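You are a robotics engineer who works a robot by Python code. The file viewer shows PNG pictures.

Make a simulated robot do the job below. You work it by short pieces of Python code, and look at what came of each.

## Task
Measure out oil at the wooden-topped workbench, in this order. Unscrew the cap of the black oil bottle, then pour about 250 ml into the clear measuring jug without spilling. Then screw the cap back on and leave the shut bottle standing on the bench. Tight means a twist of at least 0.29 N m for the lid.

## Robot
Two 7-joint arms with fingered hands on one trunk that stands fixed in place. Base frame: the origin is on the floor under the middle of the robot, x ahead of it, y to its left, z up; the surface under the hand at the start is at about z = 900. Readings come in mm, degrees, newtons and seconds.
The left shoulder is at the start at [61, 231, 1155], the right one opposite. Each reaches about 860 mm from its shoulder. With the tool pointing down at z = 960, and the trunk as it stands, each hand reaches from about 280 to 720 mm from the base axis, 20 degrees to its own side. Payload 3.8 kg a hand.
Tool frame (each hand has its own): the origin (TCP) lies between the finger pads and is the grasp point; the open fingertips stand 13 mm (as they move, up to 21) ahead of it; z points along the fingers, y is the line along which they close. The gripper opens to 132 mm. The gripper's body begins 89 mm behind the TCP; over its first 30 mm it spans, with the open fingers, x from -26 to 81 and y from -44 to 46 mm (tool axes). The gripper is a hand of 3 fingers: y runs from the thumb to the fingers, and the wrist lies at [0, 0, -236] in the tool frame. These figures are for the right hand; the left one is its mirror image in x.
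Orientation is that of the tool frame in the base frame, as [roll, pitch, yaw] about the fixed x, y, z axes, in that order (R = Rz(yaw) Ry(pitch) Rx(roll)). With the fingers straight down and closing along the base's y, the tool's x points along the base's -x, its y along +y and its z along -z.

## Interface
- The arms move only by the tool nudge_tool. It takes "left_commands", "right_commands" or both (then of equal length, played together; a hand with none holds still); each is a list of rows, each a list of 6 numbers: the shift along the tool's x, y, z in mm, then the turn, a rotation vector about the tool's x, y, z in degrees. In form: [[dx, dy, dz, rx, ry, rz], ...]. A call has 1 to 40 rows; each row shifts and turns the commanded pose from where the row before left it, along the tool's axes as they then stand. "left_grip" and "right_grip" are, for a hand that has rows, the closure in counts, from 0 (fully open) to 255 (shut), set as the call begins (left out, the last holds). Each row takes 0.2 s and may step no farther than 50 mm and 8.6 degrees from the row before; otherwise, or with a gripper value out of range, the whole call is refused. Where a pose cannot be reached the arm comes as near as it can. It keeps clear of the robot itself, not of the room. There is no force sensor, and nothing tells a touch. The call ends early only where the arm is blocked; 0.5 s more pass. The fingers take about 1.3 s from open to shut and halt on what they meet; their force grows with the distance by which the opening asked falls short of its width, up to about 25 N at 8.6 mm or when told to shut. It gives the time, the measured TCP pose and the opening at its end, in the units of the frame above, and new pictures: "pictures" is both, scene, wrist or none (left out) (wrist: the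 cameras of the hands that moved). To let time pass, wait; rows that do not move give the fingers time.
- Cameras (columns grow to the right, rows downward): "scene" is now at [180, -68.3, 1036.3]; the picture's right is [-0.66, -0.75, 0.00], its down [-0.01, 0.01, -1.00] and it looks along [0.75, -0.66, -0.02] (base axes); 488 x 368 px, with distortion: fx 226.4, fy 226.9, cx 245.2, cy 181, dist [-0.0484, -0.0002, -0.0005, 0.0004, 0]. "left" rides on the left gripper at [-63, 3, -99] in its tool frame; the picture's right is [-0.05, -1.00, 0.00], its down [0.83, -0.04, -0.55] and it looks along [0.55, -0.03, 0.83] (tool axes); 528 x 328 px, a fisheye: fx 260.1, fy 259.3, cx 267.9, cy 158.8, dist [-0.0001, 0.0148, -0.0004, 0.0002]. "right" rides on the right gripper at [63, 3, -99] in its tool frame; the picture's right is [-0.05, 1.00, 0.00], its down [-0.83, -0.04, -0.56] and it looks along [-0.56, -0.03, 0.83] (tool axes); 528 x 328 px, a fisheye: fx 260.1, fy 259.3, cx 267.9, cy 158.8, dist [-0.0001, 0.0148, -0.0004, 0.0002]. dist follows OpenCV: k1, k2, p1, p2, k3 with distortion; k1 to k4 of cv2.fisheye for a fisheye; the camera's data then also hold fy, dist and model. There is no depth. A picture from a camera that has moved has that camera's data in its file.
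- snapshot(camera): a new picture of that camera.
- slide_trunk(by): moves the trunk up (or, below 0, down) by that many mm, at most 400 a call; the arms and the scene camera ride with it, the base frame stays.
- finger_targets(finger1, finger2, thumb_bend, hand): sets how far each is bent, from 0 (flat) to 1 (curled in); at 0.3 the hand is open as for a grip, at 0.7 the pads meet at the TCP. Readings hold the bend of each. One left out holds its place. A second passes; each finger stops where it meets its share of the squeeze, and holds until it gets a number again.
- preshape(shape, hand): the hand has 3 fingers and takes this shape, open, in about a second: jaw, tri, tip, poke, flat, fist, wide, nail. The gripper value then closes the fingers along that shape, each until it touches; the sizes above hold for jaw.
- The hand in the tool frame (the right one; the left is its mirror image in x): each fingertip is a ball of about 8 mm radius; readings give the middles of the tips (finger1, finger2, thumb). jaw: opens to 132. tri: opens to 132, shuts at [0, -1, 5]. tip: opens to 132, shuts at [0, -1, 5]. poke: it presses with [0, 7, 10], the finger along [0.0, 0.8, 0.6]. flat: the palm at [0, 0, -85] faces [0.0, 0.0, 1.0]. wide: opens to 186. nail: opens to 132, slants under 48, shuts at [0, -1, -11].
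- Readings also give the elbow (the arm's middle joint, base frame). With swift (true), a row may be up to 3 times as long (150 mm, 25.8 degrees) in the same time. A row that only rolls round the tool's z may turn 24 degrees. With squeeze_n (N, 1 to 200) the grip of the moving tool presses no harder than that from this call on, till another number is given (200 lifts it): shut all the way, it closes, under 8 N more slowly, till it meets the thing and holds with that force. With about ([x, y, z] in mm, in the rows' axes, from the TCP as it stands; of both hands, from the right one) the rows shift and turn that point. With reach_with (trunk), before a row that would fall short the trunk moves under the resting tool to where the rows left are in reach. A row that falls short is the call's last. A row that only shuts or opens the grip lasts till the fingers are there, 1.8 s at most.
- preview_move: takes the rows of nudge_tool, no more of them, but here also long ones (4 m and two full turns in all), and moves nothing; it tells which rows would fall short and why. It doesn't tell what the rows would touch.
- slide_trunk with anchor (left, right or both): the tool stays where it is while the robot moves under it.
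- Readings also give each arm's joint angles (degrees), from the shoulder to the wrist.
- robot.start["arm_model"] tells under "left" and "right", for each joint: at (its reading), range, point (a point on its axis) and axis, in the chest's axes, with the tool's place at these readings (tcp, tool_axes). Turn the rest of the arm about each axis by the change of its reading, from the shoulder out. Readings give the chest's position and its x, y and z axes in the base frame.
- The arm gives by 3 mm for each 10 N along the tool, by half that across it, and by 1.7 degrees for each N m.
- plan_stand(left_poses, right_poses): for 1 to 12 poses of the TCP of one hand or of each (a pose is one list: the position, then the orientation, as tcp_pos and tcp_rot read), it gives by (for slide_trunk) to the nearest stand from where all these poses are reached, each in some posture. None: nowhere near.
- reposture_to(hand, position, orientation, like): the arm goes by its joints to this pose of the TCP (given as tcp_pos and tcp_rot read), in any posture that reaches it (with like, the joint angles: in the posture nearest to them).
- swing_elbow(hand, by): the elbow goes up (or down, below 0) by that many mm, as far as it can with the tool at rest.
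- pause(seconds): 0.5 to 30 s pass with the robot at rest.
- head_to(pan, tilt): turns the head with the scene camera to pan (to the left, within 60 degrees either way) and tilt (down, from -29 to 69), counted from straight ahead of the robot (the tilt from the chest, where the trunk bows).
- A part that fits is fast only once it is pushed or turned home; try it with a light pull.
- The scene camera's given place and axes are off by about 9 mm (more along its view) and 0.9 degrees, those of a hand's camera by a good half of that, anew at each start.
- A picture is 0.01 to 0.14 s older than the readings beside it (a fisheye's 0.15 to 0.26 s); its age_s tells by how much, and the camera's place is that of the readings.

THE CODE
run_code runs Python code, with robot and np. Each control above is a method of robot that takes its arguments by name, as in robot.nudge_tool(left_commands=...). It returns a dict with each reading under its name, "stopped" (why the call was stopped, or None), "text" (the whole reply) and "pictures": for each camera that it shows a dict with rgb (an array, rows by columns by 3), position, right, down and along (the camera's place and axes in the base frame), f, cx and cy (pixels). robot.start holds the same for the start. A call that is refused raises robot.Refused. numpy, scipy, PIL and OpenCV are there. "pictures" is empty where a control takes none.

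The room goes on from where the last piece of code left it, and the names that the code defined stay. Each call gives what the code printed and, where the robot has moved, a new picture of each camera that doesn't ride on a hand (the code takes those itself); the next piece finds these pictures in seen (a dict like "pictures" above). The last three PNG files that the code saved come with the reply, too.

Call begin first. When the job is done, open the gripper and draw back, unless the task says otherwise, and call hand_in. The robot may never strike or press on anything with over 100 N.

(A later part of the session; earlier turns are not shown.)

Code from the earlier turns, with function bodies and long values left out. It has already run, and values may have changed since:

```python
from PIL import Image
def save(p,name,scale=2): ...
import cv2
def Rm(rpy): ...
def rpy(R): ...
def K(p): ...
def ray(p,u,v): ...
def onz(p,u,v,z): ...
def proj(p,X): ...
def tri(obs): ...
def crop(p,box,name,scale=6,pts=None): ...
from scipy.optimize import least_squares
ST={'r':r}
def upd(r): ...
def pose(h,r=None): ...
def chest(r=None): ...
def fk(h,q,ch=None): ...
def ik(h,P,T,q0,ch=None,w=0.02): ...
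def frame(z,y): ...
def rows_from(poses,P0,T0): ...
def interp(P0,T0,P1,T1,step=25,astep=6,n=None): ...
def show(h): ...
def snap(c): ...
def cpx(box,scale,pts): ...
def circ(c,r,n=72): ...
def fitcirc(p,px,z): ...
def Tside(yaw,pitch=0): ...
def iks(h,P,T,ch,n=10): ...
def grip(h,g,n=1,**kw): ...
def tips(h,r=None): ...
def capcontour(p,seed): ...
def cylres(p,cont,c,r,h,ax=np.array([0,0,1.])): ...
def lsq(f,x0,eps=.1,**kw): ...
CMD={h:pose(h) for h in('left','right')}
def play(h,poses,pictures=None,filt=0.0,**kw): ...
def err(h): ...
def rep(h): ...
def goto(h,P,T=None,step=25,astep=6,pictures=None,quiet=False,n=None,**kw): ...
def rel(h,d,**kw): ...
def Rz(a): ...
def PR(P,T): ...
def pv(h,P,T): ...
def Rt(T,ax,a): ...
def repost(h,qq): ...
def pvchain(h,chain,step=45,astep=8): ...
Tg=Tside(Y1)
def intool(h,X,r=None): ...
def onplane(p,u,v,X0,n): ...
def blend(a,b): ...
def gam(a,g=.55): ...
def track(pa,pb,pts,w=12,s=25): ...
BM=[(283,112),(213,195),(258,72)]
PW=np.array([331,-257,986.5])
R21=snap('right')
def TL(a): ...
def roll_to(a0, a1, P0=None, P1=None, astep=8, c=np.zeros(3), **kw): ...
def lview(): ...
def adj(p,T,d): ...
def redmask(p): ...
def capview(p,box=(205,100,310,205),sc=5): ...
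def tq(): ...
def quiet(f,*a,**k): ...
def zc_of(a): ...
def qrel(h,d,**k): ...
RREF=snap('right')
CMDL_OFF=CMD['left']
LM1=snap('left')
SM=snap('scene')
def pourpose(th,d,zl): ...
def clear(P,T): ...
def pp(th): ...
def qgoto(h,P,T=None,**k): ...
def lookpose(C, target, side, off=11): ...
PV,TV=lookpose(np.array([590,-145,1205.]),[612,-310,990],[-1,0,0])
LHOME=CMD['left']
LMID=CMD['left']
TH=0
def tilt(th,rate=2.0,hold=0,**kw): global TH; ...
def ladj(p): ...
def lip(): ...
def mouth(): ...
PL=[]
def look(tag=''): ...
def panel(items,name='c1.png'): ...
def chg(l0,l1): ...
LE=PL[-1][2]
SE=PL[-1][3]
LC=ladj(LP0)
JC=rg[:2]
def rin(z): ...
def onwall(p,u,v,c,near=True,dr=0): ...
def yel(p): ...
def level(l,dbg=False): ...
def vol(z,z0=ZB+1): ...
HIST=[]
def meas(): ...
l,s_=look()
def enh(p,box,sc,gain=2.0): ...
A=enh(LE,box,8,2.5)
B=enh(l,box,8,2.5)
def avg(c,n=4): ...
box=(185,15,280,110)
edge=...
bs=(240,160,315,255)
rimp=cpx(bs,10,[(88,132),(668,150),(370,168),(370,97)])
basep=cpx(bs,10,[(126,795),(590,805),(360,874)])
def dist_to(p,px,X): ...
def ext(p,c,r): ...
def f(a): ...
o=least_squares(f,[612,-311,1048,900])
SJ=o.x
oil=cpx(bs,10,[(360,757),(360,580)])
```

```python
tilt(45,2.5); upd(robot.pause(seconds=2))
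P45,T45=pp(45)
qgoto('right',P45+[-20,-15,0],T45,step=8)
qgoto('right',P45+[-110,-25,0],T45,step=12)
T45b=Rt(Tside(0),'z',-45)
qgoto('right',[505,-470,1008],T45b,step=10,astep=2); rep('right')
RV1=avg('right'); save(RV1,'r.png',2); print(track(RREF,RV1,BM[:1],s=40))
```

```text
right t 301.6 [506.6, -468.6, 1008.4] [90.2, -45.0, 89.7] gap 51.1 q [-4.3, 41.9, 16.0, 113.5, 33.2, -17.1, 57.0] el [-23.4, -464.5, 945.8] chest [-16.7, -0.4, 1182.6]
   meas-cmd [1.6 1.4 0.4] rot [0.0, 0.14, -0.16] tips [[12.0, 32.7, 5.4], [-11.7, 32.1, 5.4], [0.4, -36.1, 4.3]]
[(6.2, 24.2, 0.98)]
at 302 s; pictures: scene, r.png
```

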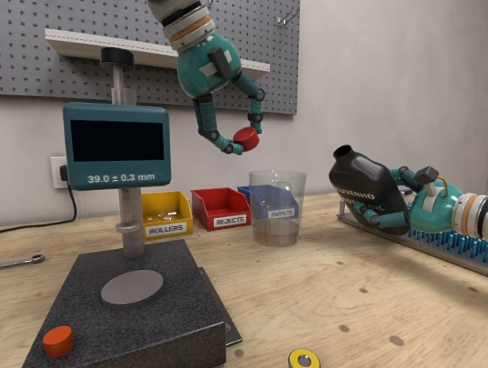

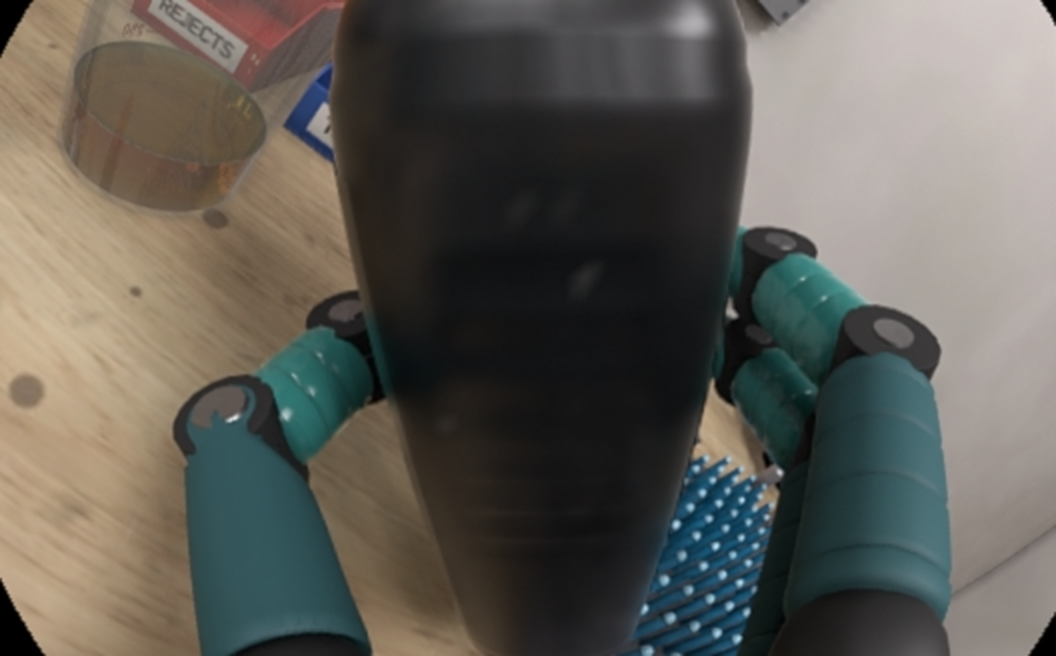

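```python
def rectify(p,target,half=70,res=0.14,gain=1.8):
    d=np.array(target,float)-p['position']; d/=np.linalg.norm(d); rt=np.cross(d,[0,0,1]); rt/=np.linalg.norm(rt); dn=np.cross(d,rt)
    n=int(2*half/res); g=(np.arange(n)-n/2)*res; U_,V_=np.meshgrid(g,g)
    X=np.array(target,float)+U_.reshape(-1,1)*rt+V_.reshape(-1,1)*dn; q=proj(p,X).reshape(n,n,2).astype(np.float32)
    im=cv2.remap(p['rgb'],q[...,0],q[...,1],cv2.INTER_CUBIC).astype(np.float32); m=im.mean((0,1))
    back=lambda x,y: proj(p,np.array(target,float)+(x-n/2)*res*rt+(y-n/2)*res*dn)[0]
    return np.clip((im-m.mean())*gain+135,0,255).astype(np.uint8),back
im,back=rectify(RV1,[612,-311,935]); Image.fromarray(im).save('c1.png')
```

```text
at 302 s; pictures: c1.png
```

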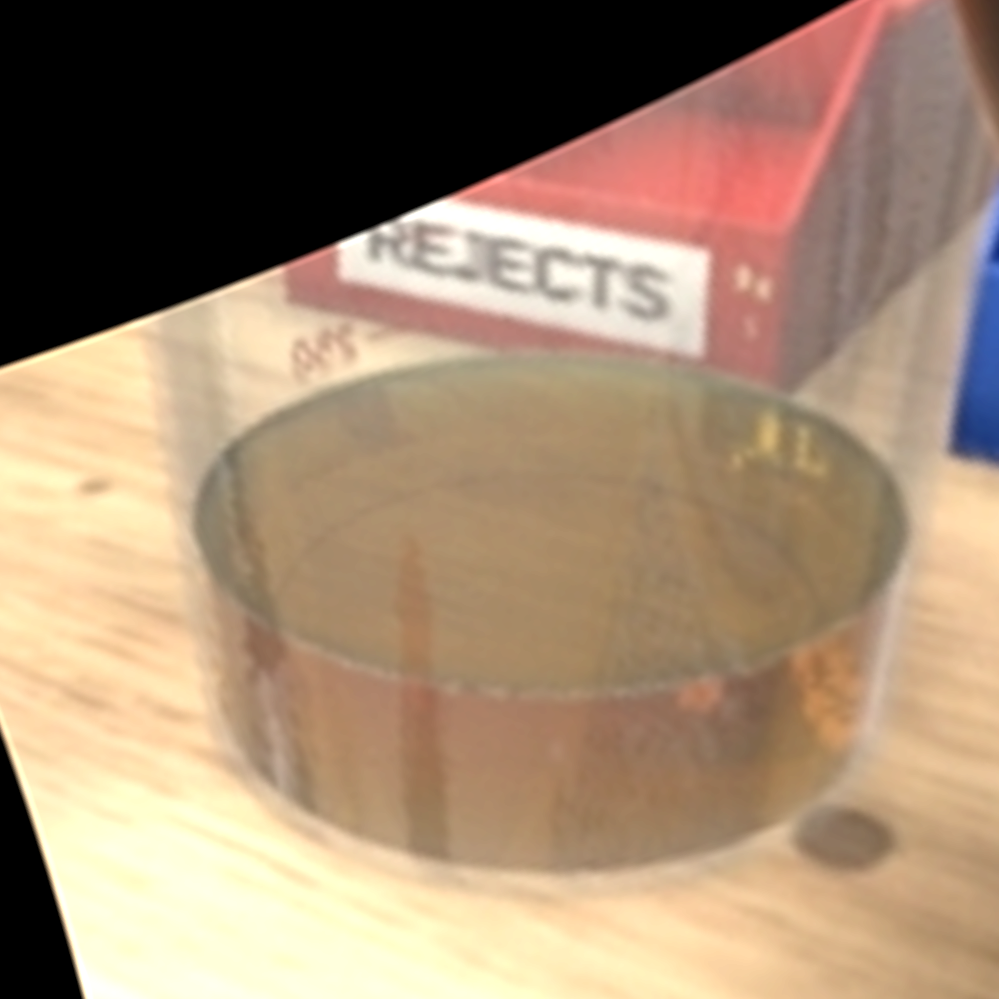

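```python
def sidelevel(p,back,surf,bot,line):
    S_=[back(*x) for x in surf]; Bt=[back(*x) for x in bot]; Ln=[back(*x) for x in line]
    def f(a):  # centre, surface z, surface r, bottom r ; oil's bottom at z=901
        return np.r_[[np.linalg.norm(onz(p,u,v,a[2])[:2]-a[:2])-a[3] for u,v in S_],[np.linalg.norm(onz(p,u,v,901)[:2]-a[:2])-a[4] for u,v in Bt],(a[3]-a[4]-0.068*(a[2]-901))*1.0]
    o=least_squares(f,[612,-311,930,50,48]); a=o.x; print('fit',a,np.abs(o.fun).max())
    for dr in (0,2):
      zs=[]
      for u,v in Ln:
        d=ray(p,u,v); ts=np.arange(150,500,.05); X=p['position']+np.outer(ts,d); ff=np.linalg.norm(X[:,:2]-a[:2],axis=1)-(a[3]+dr+0.068*(X[:,2]-a[2])); i=np.where(ff[:-1]*ff[1:]<0)[0][-1]; zs.append(X[i][2])
      zm=np.mean(zs); V=lambda z: np.pi*(z-901)*((a[4]+0.034*(z-901))**2)/1000
      print('dr',dr,'line z',np.round(zs,1),'V(level)',round(V(a[2])),'V(line)',round(V(zm)),'scaled',round(250*V(a[2])/V(zm)))
    return a
A1=sidelevel(RV1,back,[(195,520),(250,425),(380,372),(550,350),(720,372),(850,430),(910,525),(860,615),(720,675),(550,694),(380,672),(260,620)],[(260,765),(340,830),(450,863),(560,872),(680,855),(780,815),(840,765)],[(368,336),(395,329),(325,354)])
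```

```text
fit [ 624.4 -312.3  930.8   52.1   49.1] 0.9814178997415817
dr 0 line z [937.2 937.4 936.3] V(level) 234 V(line) 286 scaled 205
dr 2 line z [936.3 936.5 935.3] V(level) 234 V(line) 278 scaled 211
at 302 s; pictures: none, as the robot has not moved
```

```python
PSIDE=(np.array([505,-465,1012.]),T45b)
qgoto('right',P45+[-110,-25,0],T45,step=10,astep=2)
qgoto('right',P45+[-20,-15,0],T45,step=12)
qgoto('right',P45,T45,step=6)
tilt(80,2.0); tilt(88,1.0); meas()
for th in (90,91,92,92.75,93.5):
    tilt(th,0.4,hold=2); v=meas()
panel(PL[-3:])
```

```text
t 311.9 th 88 z 928.75 ml 217
t 313.8 th 90 z 929.75 ml 225
t 315.2 th 91 z 928.75 ml 217
t 316.7 th 92 z 929.25 ml 221
t 318.0 th 92.75 z 929.0 ml 219
t 319.3 th 93.5 z 931.0 ml 235
at 320 s; pictures: scene, c1.png
```

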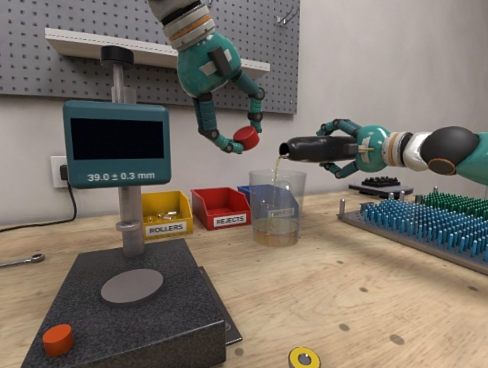

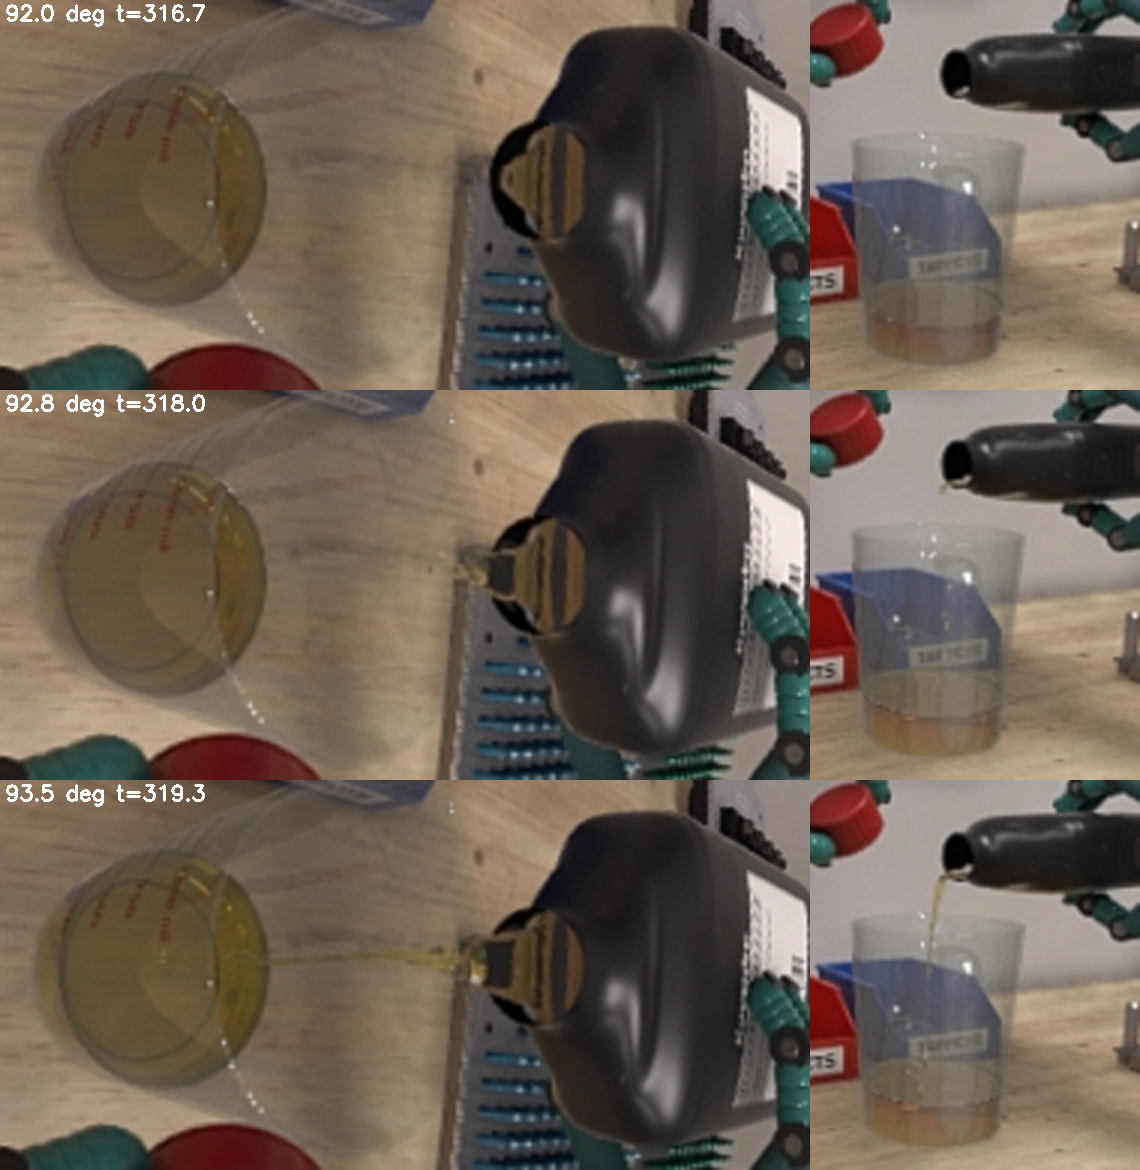

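```python
v=meas()
for i in range(14):
    if v>=254: break
    tilt(TH+(0.25 if i%2==0 else 0),0.25,hold=1); v=meas()
tilt(TH-7,1.75,hold=2); meas()
upd(robot.pause(seconds=2)); meas()
panel([PL[-3],PL[-1]])
```

```text
t 319.3 th 93.5 z 933.25 ml 253
t 324.6 th 93.75 z 934.0 ml 259
t 326.2 th 86.75 z 934.25 ml 261
t 328.6 th 86.75 z 933.0 ml 251
at 329 s; pictures: scene, c1.png
```

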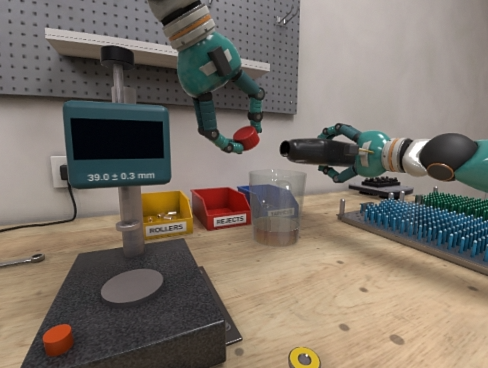

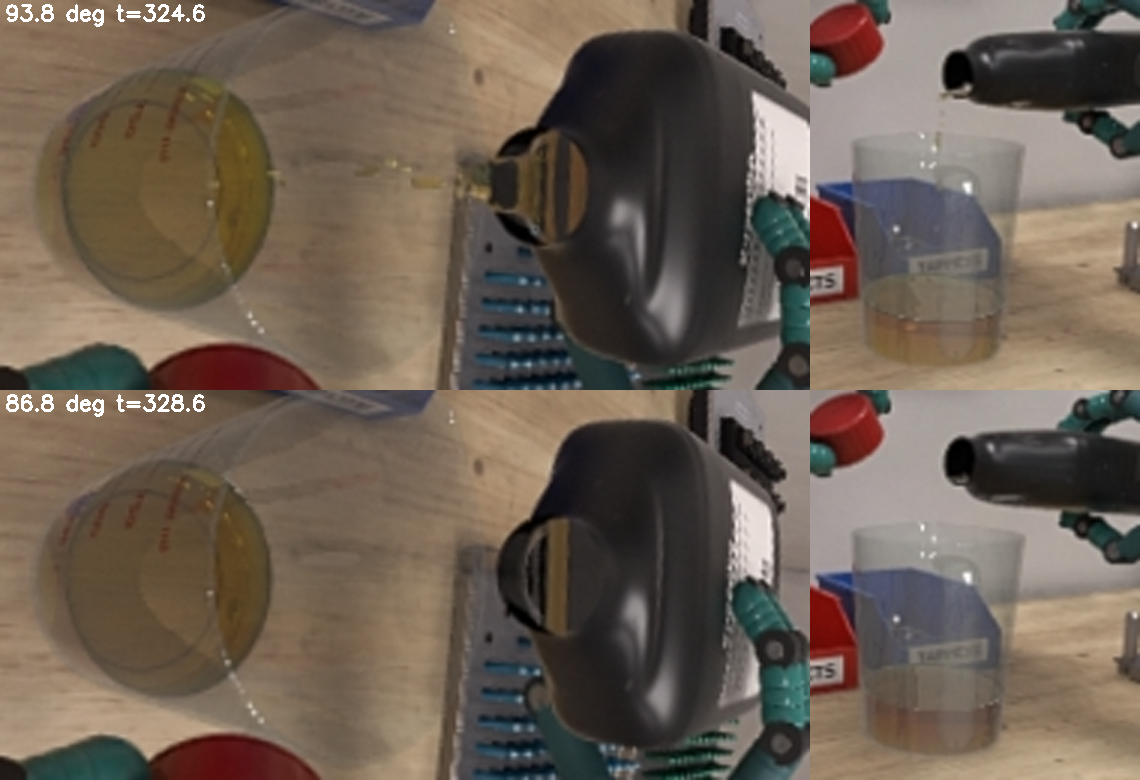

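```python
tilt(92,1.0); tilt(94.3,0.4,hold=2); v=meas()
for i in range(4):
    if v>=268: break
    tilt(TH,hold=3); v=meas()
tilt(TH-7,1.75,hold=2); meas()
upd(robot.pause(seconds=2)); meas()
def toside():
    tilt(45,2.5); upd(robot.pause(seconds=2))
    qgoto('right',P45+[-20,-15,0],T45,step=8)
    qgoto('right',P45+[-110,-20,0],T45,step=12)
    qgoto('right',PSIDE[0],PSIDE[1],step=10,astep=2); rep('right')
toside()
RV2=avg('right'); print(track(RREF,RV2,BM[:1],s=40))
im,back2=rectify(RV2,[612,-311,935]); Image.fromarray(im).save('c1.png')
```

```text
t 331.9 th 94.3 z 934.75 ml 265
t 333.2 th 94.3 z 935.25 ml 269
t 334.9 th 87.3 z 936.25 ml 277
t 337.3 th 87.3 z 935.0 ml 267
right t 347.9 [502.1, -465.0, 1014.6] [90.3, -45.1, 89.9] gap 51.1 q [-4.6, 41.4, 16.7, 115.3, 32.8, -18.2, 57.4] el [-24.7, -463.5, 943.6] chest [-15.3, -1.0, 1180.9]
   meas-cmd [-2.9  0.   2.6] rot [0.1, 0.21, 0.11] tips [[12.0, 32.7, 5.4], [-11.7, 32.1, 5.4], [0.4, -36.1, 4.3]]
[(6.3, 24.1, 0.98)]
at 348 s; pictures: scene, c1.png
```

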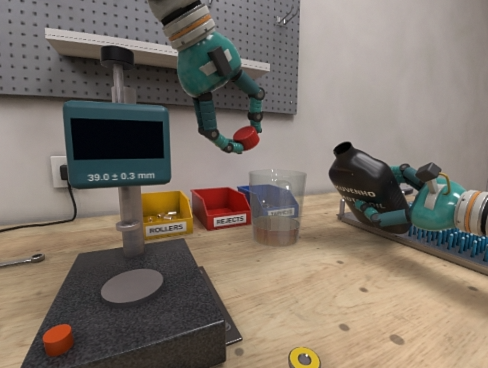

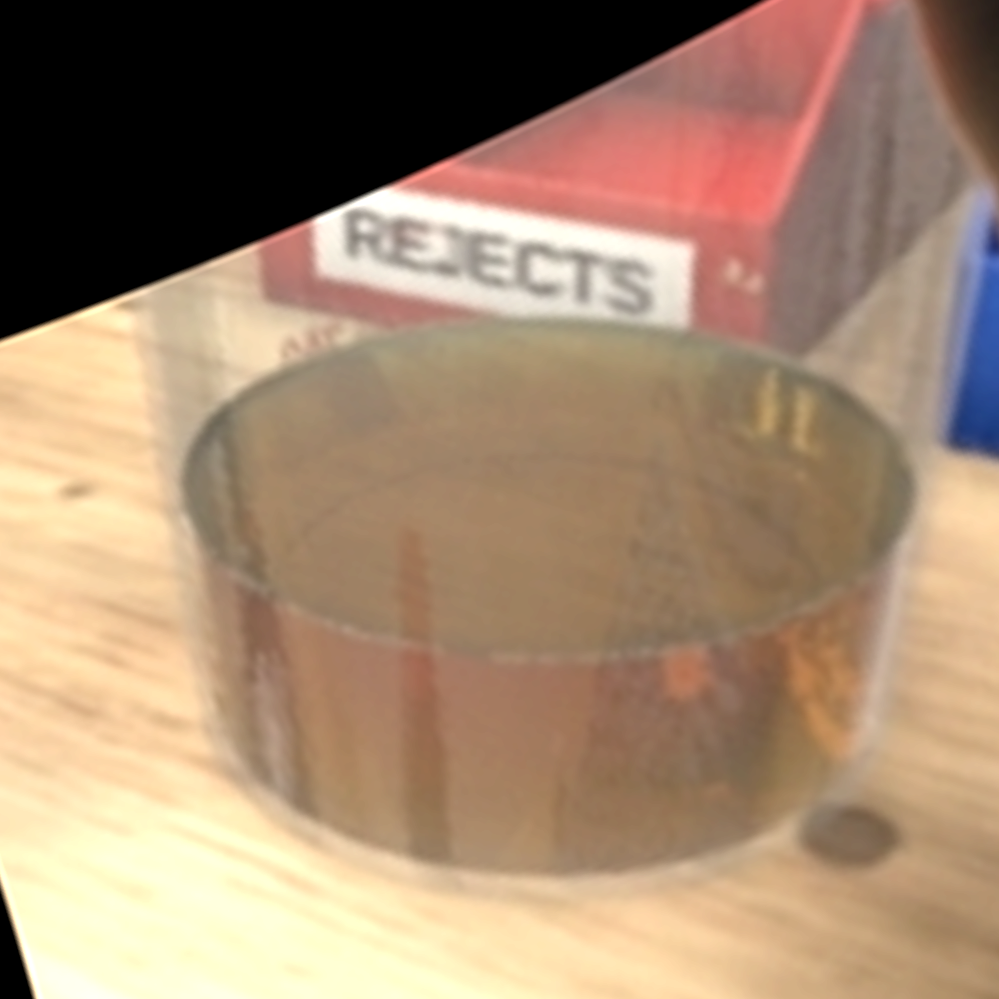

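```python
A2=sidelevel(RV2,back2,[(183,485),(240,397),(380,338),(550,318),(720,338),(860,400),(918,490),(870,575),(720,642),(550,658),(380,638),(250,583)],[(255,765),(340,833),(450,866),(560,874),(680,857),(780,817),(845,765)],[(362,335),(385,327),(315,351)])
qgoto('right',[490,-430,1045],Tside(15),step=8,astep=2.5); rep('right')
RU=snap('right'); print(track(RREF,RU,BM,s=40))
LU=snap('left'); save(LU,'l.png',2)
```

```text
fit [ 624.  -312.6  936.3   52.5   49.3] 0.7829654227905394
dr 0 line z [937.3 937.7 937.1] V(level) 283 V(line) 292 scaled 242
dr 2 line z [936.4 936.9 936. ] V(level) 283 V(line) 284 scaled 249
right t 351.9 [489.3, -429.6, 1046.9] [-177.2, -89.8, 12.0] gap 50.9 q [-12.0, 64.7, 10.9, 114.8, 77.1, -2.1, 78.2] el [-35.4, -536.8, 1052.2] chest [-17.5, -0.3, 1184.1]
   meas-cmd [-0.7  0.4  1.9] rot [-0.04, 0.2, -0.2] tips [[12.0, 32.7, 5.4], [-11.7, 32.1, 5.4], [0.2, -34.9, 3.6]]
[(6.4, 25.1, 0.98), (13.6, 0.2, 0.81), (10.4, 29.2, 0.95)]
at 352 s; pictures: scene, l.png
```

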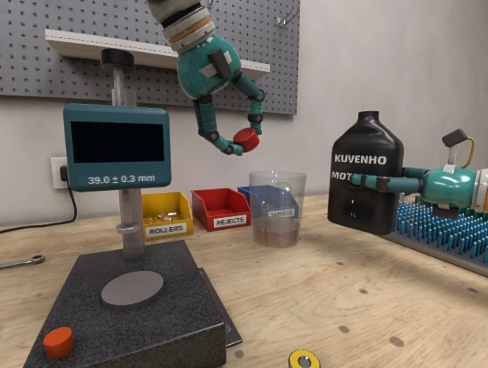

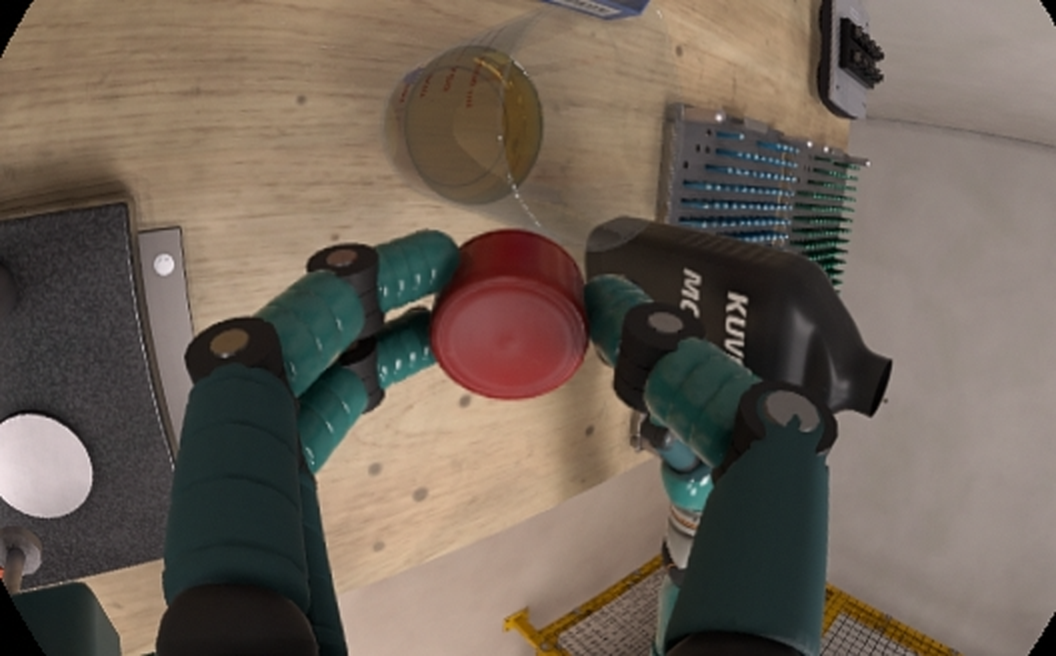

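```python
qgoto('left',PV+[0,0,45],TV,step=15)
qgoto('left',LMID[0],LMID[1],step=20,astep=7)
qgoto('left',LHOME[0],LHOME[1],step=20,astep=7); rep('left')
qgoto('right',[380,-320,1035],Tside(48),step=10,astep=2.5)
qgoto('right',PW+[0,0,22],Tg,step=8,astep=2.5); rep('right')
r=upd(robot.head_to(pan=-42,tilt=15)); SB=r['pictures']['scene']; RB=snap('right'); print(track(RREF,RB,BM,s=40))
P,T=pose('right')
box3=np.array([[x,y,z] for x in(-88,60) for y in(-27,25) for z in(-45,55)])@T.T+P
crop({**SB,'rgb':gam(SB['rgb'],.7)},(190,30,440,330),'c1.png',4,pts=np.vstack([mouth(),box3]))
LB_=snap('left'); crop({**ladj(LB_),'rgb':gam(LB_['rgb'],.7)},(60,0,360,200),'c2.png',4,pts=np.vstack([mouth(),box3]))
```

```text
left t 358.9 [370.9, -167.2, 1247.5] [179.9, 0.3, 0.3] gap 30.5 q [151.0, 7.3, -111.9, 43.2, -21.6, 96.1, 147.8] el [207.3, 75.8, 1423.4] chest [-17.3, -0.5, 1182.7]
   meas-cmd [ 0.9  2.8 -2.5] rot [-0.1, 0.3, 0.3] tips [[-11.9, 20.4, 4.9], [11.8, 24.4, 4.8], [-0.2, -24.1, 4.7]]
right t 365.2 [331.8, -254.3, 1012.5] [-59.3, -89.9, -61.9] gap 50.9 q [-14.6, 95.9, -20.9, 123.2, 35.1, 43.4, 117.5] el [4.2, -565.1, 1202.3] chest [-21.6, -0.9, 1184.7]
   meas-cmd [0.8 2.7 4. ] rot [0.09, 0.05, -0.2] tips [[12.0, 32.7, 5.4], [-11.7, 32.1, 5.4], [0.2, -34.9, 3.6]]
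[(7.1, 24.3, 0.98), (-38.9, 14.1, 0.77), (10.3, 29.0, 0.94)]
at 366 s; pictures: scene, c1.png, c2.png
```

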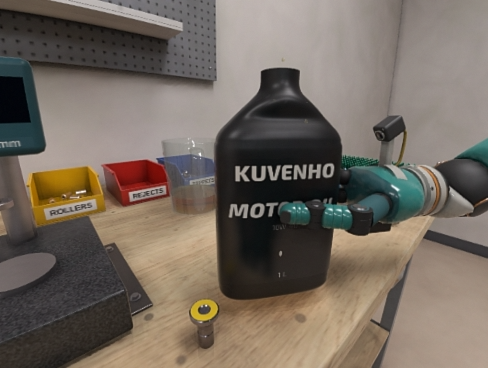

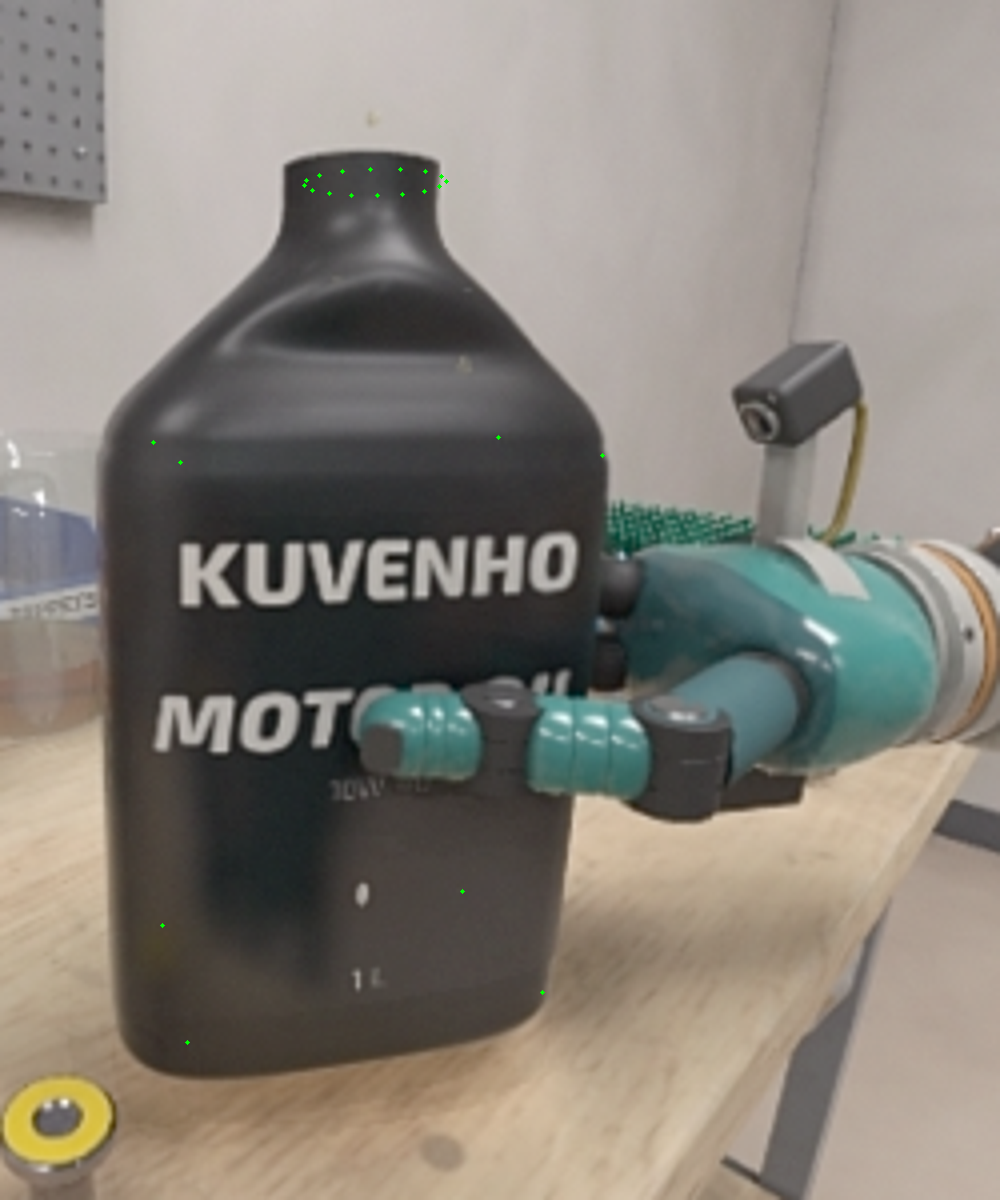

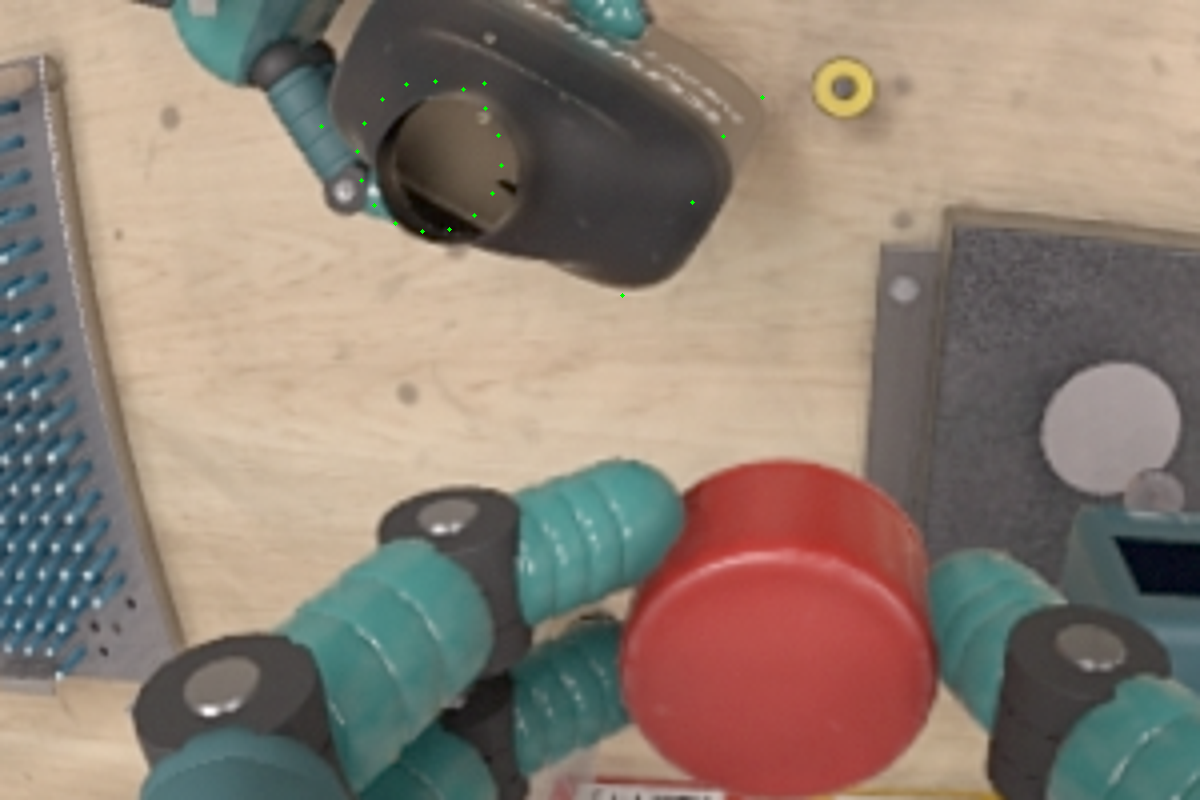

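```python
BM2=[(294,139),(272,101)]
qrel('right',[0,0,-13],step=3); R_a=snap('right'); print(ST['r']['right_tcp_pos'],track(RB,R_a,BM2))
for i in range(7):
    qrel('right',[0,0,-2],step=2); R_b=snap('right'); tk=track(RB,R_b,BM2); print(CMD['right'][0][2],ST['r']['right_tcp_pos'],err('right'),tk)
    if tk[0][1]<-6: break
SB2=snap('scene'); crop({**SB2,'rgb':gam(SB2['rgb'],.7)},(190,50,440,350),'c1.png',4)
```

```text
[329.9, -252.5, 998.4] [(-0.0, -0.1, 1.0), (-0.4, -0.3, 0.97)]
993.5 [329.8, -254.0, 997.4] (array([-1.2,  3. ,  3.9]), array([ 0.1,  0. , -0.2])) [(-0.1, -0.2, 1.0), (-0.5, -0.1, 0.98)]
991.5 [329.4, -253.5, 995.2] (array([-1.6,  3.5,  3.7]), array([ 0.1,  0. , -0.3])) [(-0.0, -0.0, 1.0), (-0.2, 0.1, 0.98)]
989.5 [330.5, -255.0, 994.6] (array([-0.5,  2. ,  5.1]), array([ 0.1, -0. , -0.1])) [(0.0, -0.1, 1.0), (-0.3, -0.1, 0.98)]
987.5 [329.3, -253.9, 994.0] (array([-1.7,  3.1,  6.5]), array([ 0.1, -0.3, -0.3])) [(-1.2, -2.3, 0.99), (-0.8, -2.7, 0.97)]
985.5 [329.4, -253.9, 993.9] (array([-1.6,  3.1,  8.4]), array([ 0.2, -0.5, -0. ])) [(-1.2, -3.0, 0.99), (-1.5, -3.5, 0.96)]
983.5 [329.2, -253.6, 993.6] (array([-1.8,  3.4, 10.1]), array([ 0.3, -0.5,  0.1])) [(-1.4, -4.2, 0.99), (-1.8, -4.9, 0.96)]
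981.5 [329.7, -253.5, 990.9] (array([-1.3,  3.5,  9.4]), array([ 0.6, -0.8,  0.1])) [(-2.2, -7.3, 0.98), (-4.1, -8.2, 0.82)]
at 371 s; pictures: scene, c1.png
```

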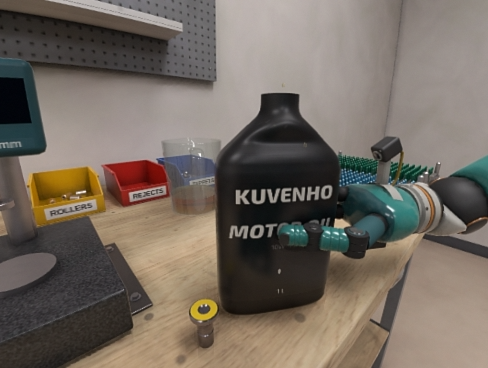

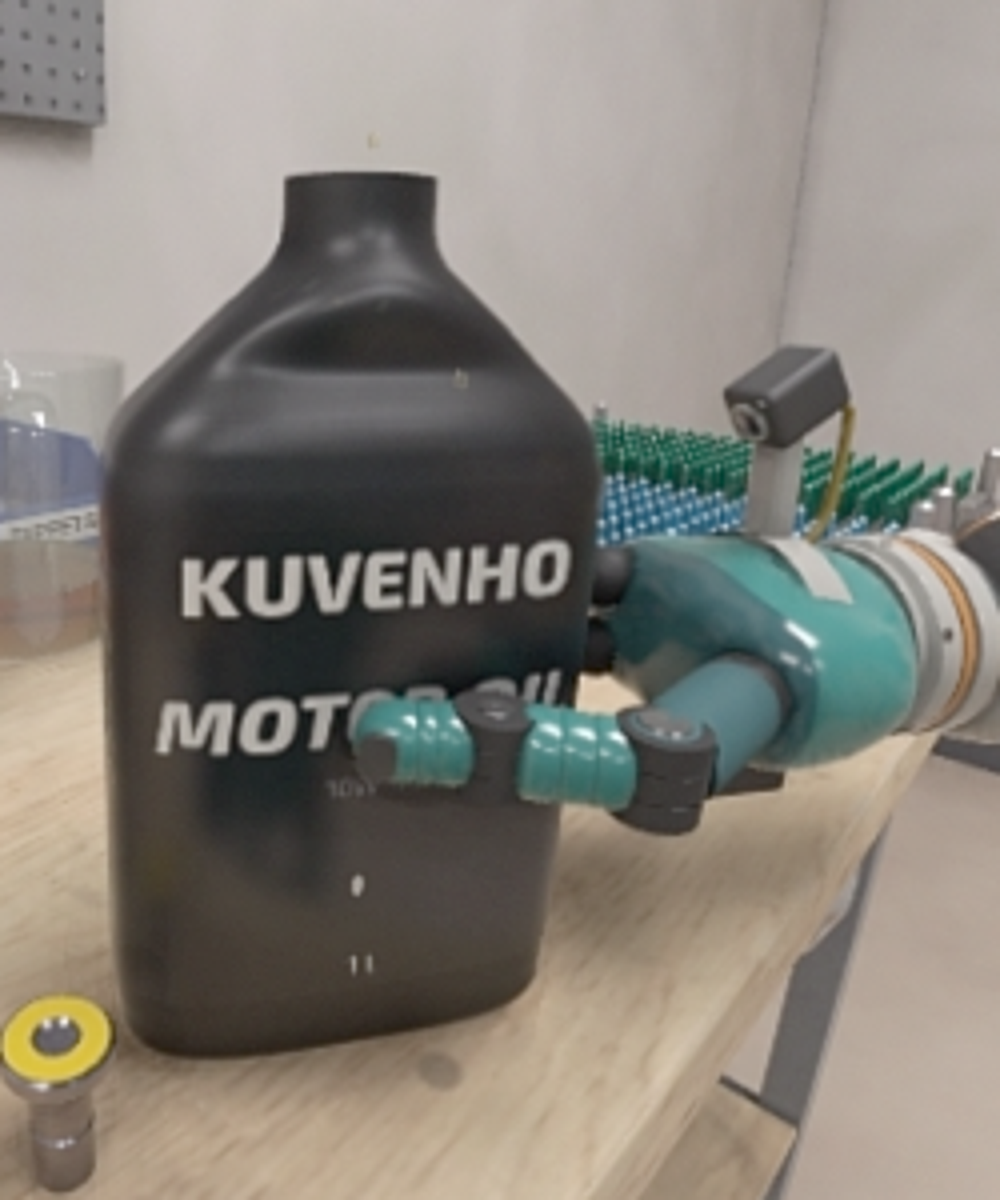

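```python
qrel('right',[0,0,4.5],step=2); print(ST['r']['right_tcp_pos'],err('right'))
grip('right',100); rep('right')
e,_=err('right'); CMD['right']=(CMD['right'][0]+0.8*e,CMD['right'][1])
SB3=snap('scene'); RB3=snap('right'); crop({**SB3,'rgb':gam(SB3['rgb'],.7)},(190,50,440,350),'c1.png',4)
save(gam(np.vstack([R21['rgb'],RB3['rgb']])),'r.png',2); print(track(R21,RB3,[(282,113),(256,75)],s=40))
```

```text
[330.1, -253.8, 991.3] (array([-0.9,  3.2,  5.3]), array([ 0.2, -0.4, -0. ]))
right grip 100 gap 79.8 bend [0.46, 0.46, 0.46] tips [[11.6, 48.1, 5.7], [-11.7, 48.3, 4.8], [-0.3, -48.6, 4.5]] [330.8, -254.7, 989.2] [-27.2, -89.9, -94.1]
right t 374.4 [330.8, -254.7, 989.2] [-27.2, -89.9, -94.1] gap 79.8 q [-11.0, 91.3, -25.5, 120.5, 30.2, 43.0, 118.8] el [1.0, -562.7, 1174.6] chest [-20.5, 0.3, 1186.2]
   meas-cmd [-0.2  2.3  3.2] rot [0.1, -0.01, -0.3] tips [[11.6, 48.1, 5.7], [-11.7, 48.3, 4.8], [-0.3, -48.6, 4.5]]
[(4.8, 4.5, 0.99), (6.4, 5.3, 0.92)]
at 374 s; pictures: scene, c1.png, r.png
```

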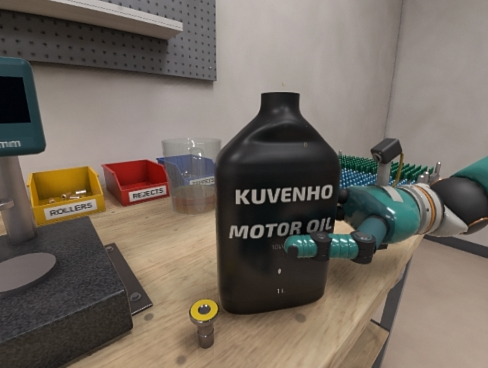

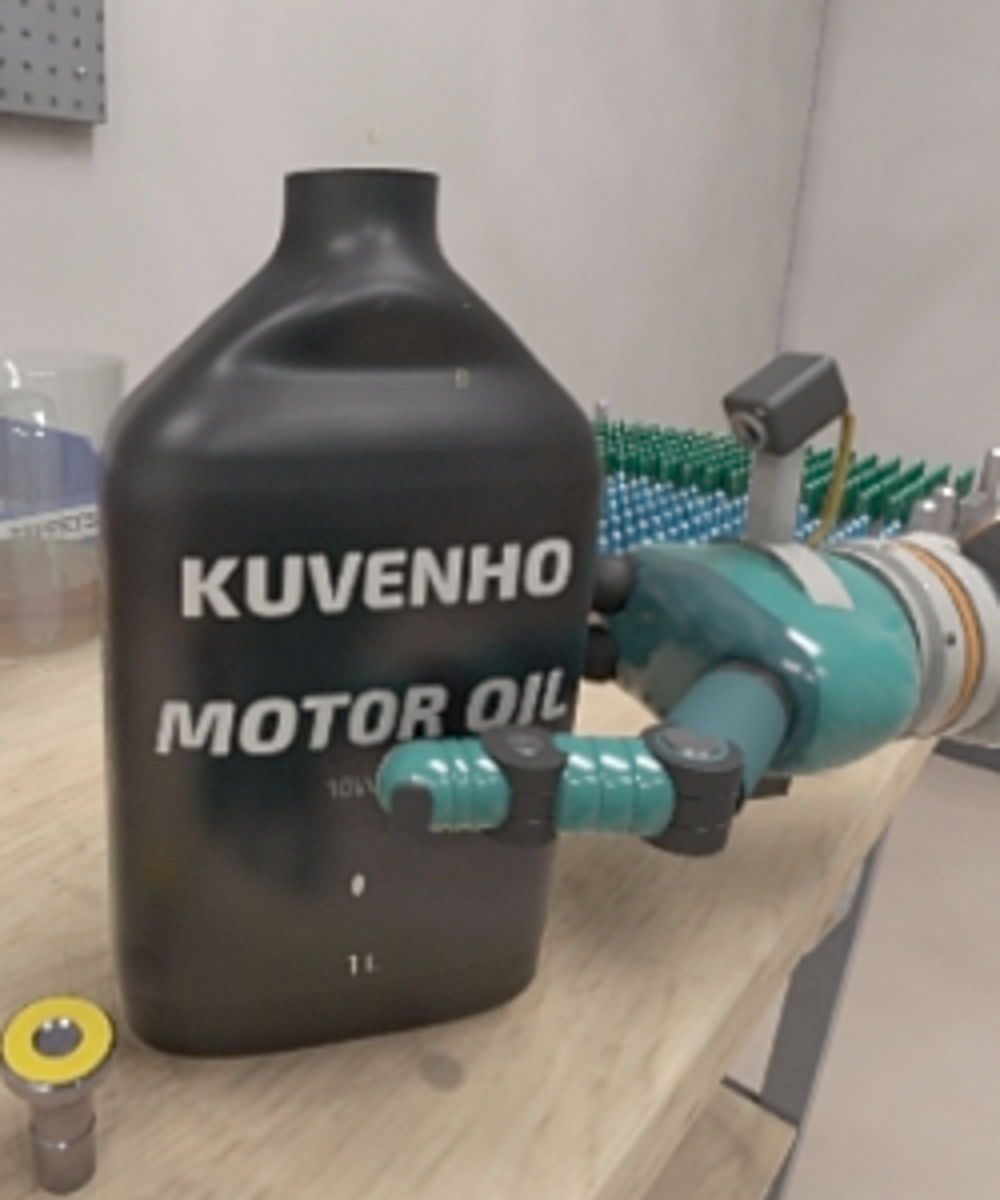

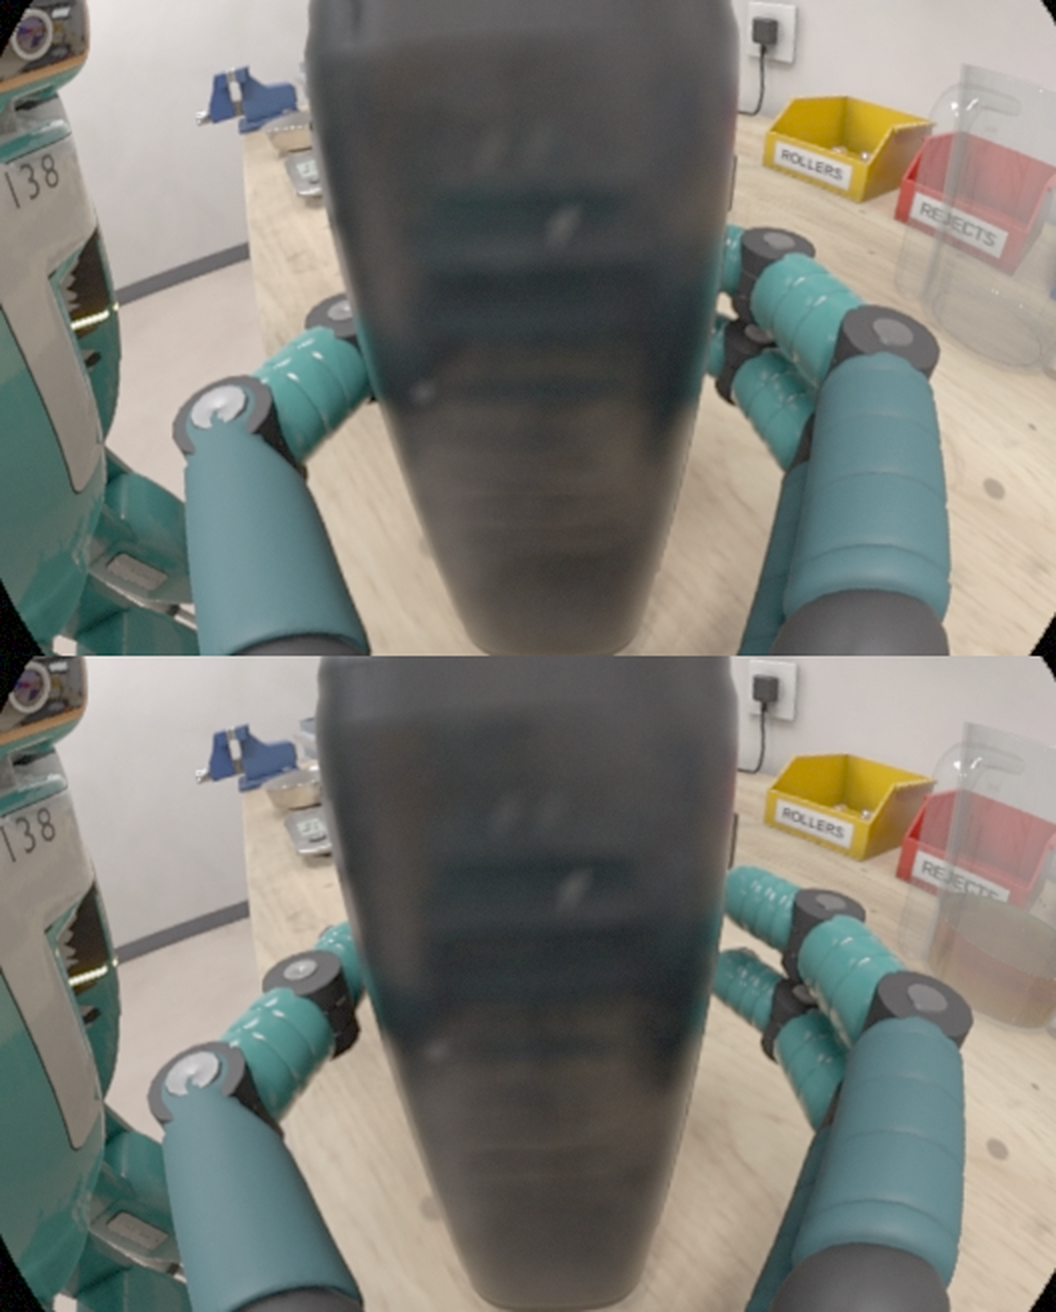

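```python
grip('right',125); grip('right',255,squeeze_n=200); rep('right')
RREF2=snap('right')
qgoto('left',CMDL_OFF[0]+[30,10,30],CMDL_OFF[1],step=15)
qgoto('left',CMDL_OFF[0]+[30,10,15],CMDL_OFF[1],step=5); rep('left')
LM2=snap('left'); LM2a=ladj(LM2)
r=upd(robot.head_to(pan=-48,tilt=0)); SM2=r['pictures']['scene']
def gcrop(p,box,sc,g=.5): return cv2.resize(gam(p['rgb'][box[1]:box[3],box[0]:box[2]],g),None,fx=sc,fy=sc,interpolation=cv2.INTER_CUBIC)
Image.fromarray(np.hstack([gcrop(p,(205,20,305,210),7) for p in (LM1,LM2)])).save('c1.png')
Image.fromarray(np.hstack([gcrop(p,(190,90,300,220),7,.8) for p in (SM,SM2)])).save('c2.png')
```

```text
right grip 125 gap 67.0 bend [0.5, 0.5, 0.49] tips [[11.6, 41.3, 5.2], [-11.9, 40.7, 5.4], [0.1, -43.1, 4.0]] [330.8, -254.7, 989.1] [-38.2, -90.0, -83.1]
right grip 255 gap 51.1 bend [0.55, 0.55, 0.54] tips [[11.9, 33.0, 4.7], [-12.3, 33.2, 5.2], [0.7, -35.2, 4.3]] [330.7, -254.6, 989.1] [-39.7, -89.9, -81.5]
right t 376.8 [330.7, -254.6, 989.1] [-39.7, -89.9, -81.5] gap 51.1 q [-11.0, 91.3, -25.6, 120.5, 30.2, 43.0, 118.8] el [1.0, -562.7, 1174.6] chest [-20.5, 0.3, 1186.2]
   meas-cmd [-0.1  0.6  0.5] rot [0.1, 0.01, -0.2] tips [[11.9, 33.0, 4.7], [-12.3, 33.2, 5.2], [0.7, -35.2, 4.3]]
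left t 379.8 [362.7, -241.5, 1170.7] [180.0, -0.1, 0.1] gap 30.5 q [146.3, -8.7, -113.7, 28.6, -20.6, 94.4, 149.6] el [205.2, 7.8, 1357.6] chest [-16.1, 0.3, 1183.0]
   meas-cmd [ 1.  1. -2.] rot [0.0, -0.1, 0.1] tips [[-12.1, 20.5, 4.3], [11.8, 24.4, 4.8], [-0.2, -24.1, 4.7]]
at 381 s; pictures: scene, c1.png, c2.png
```

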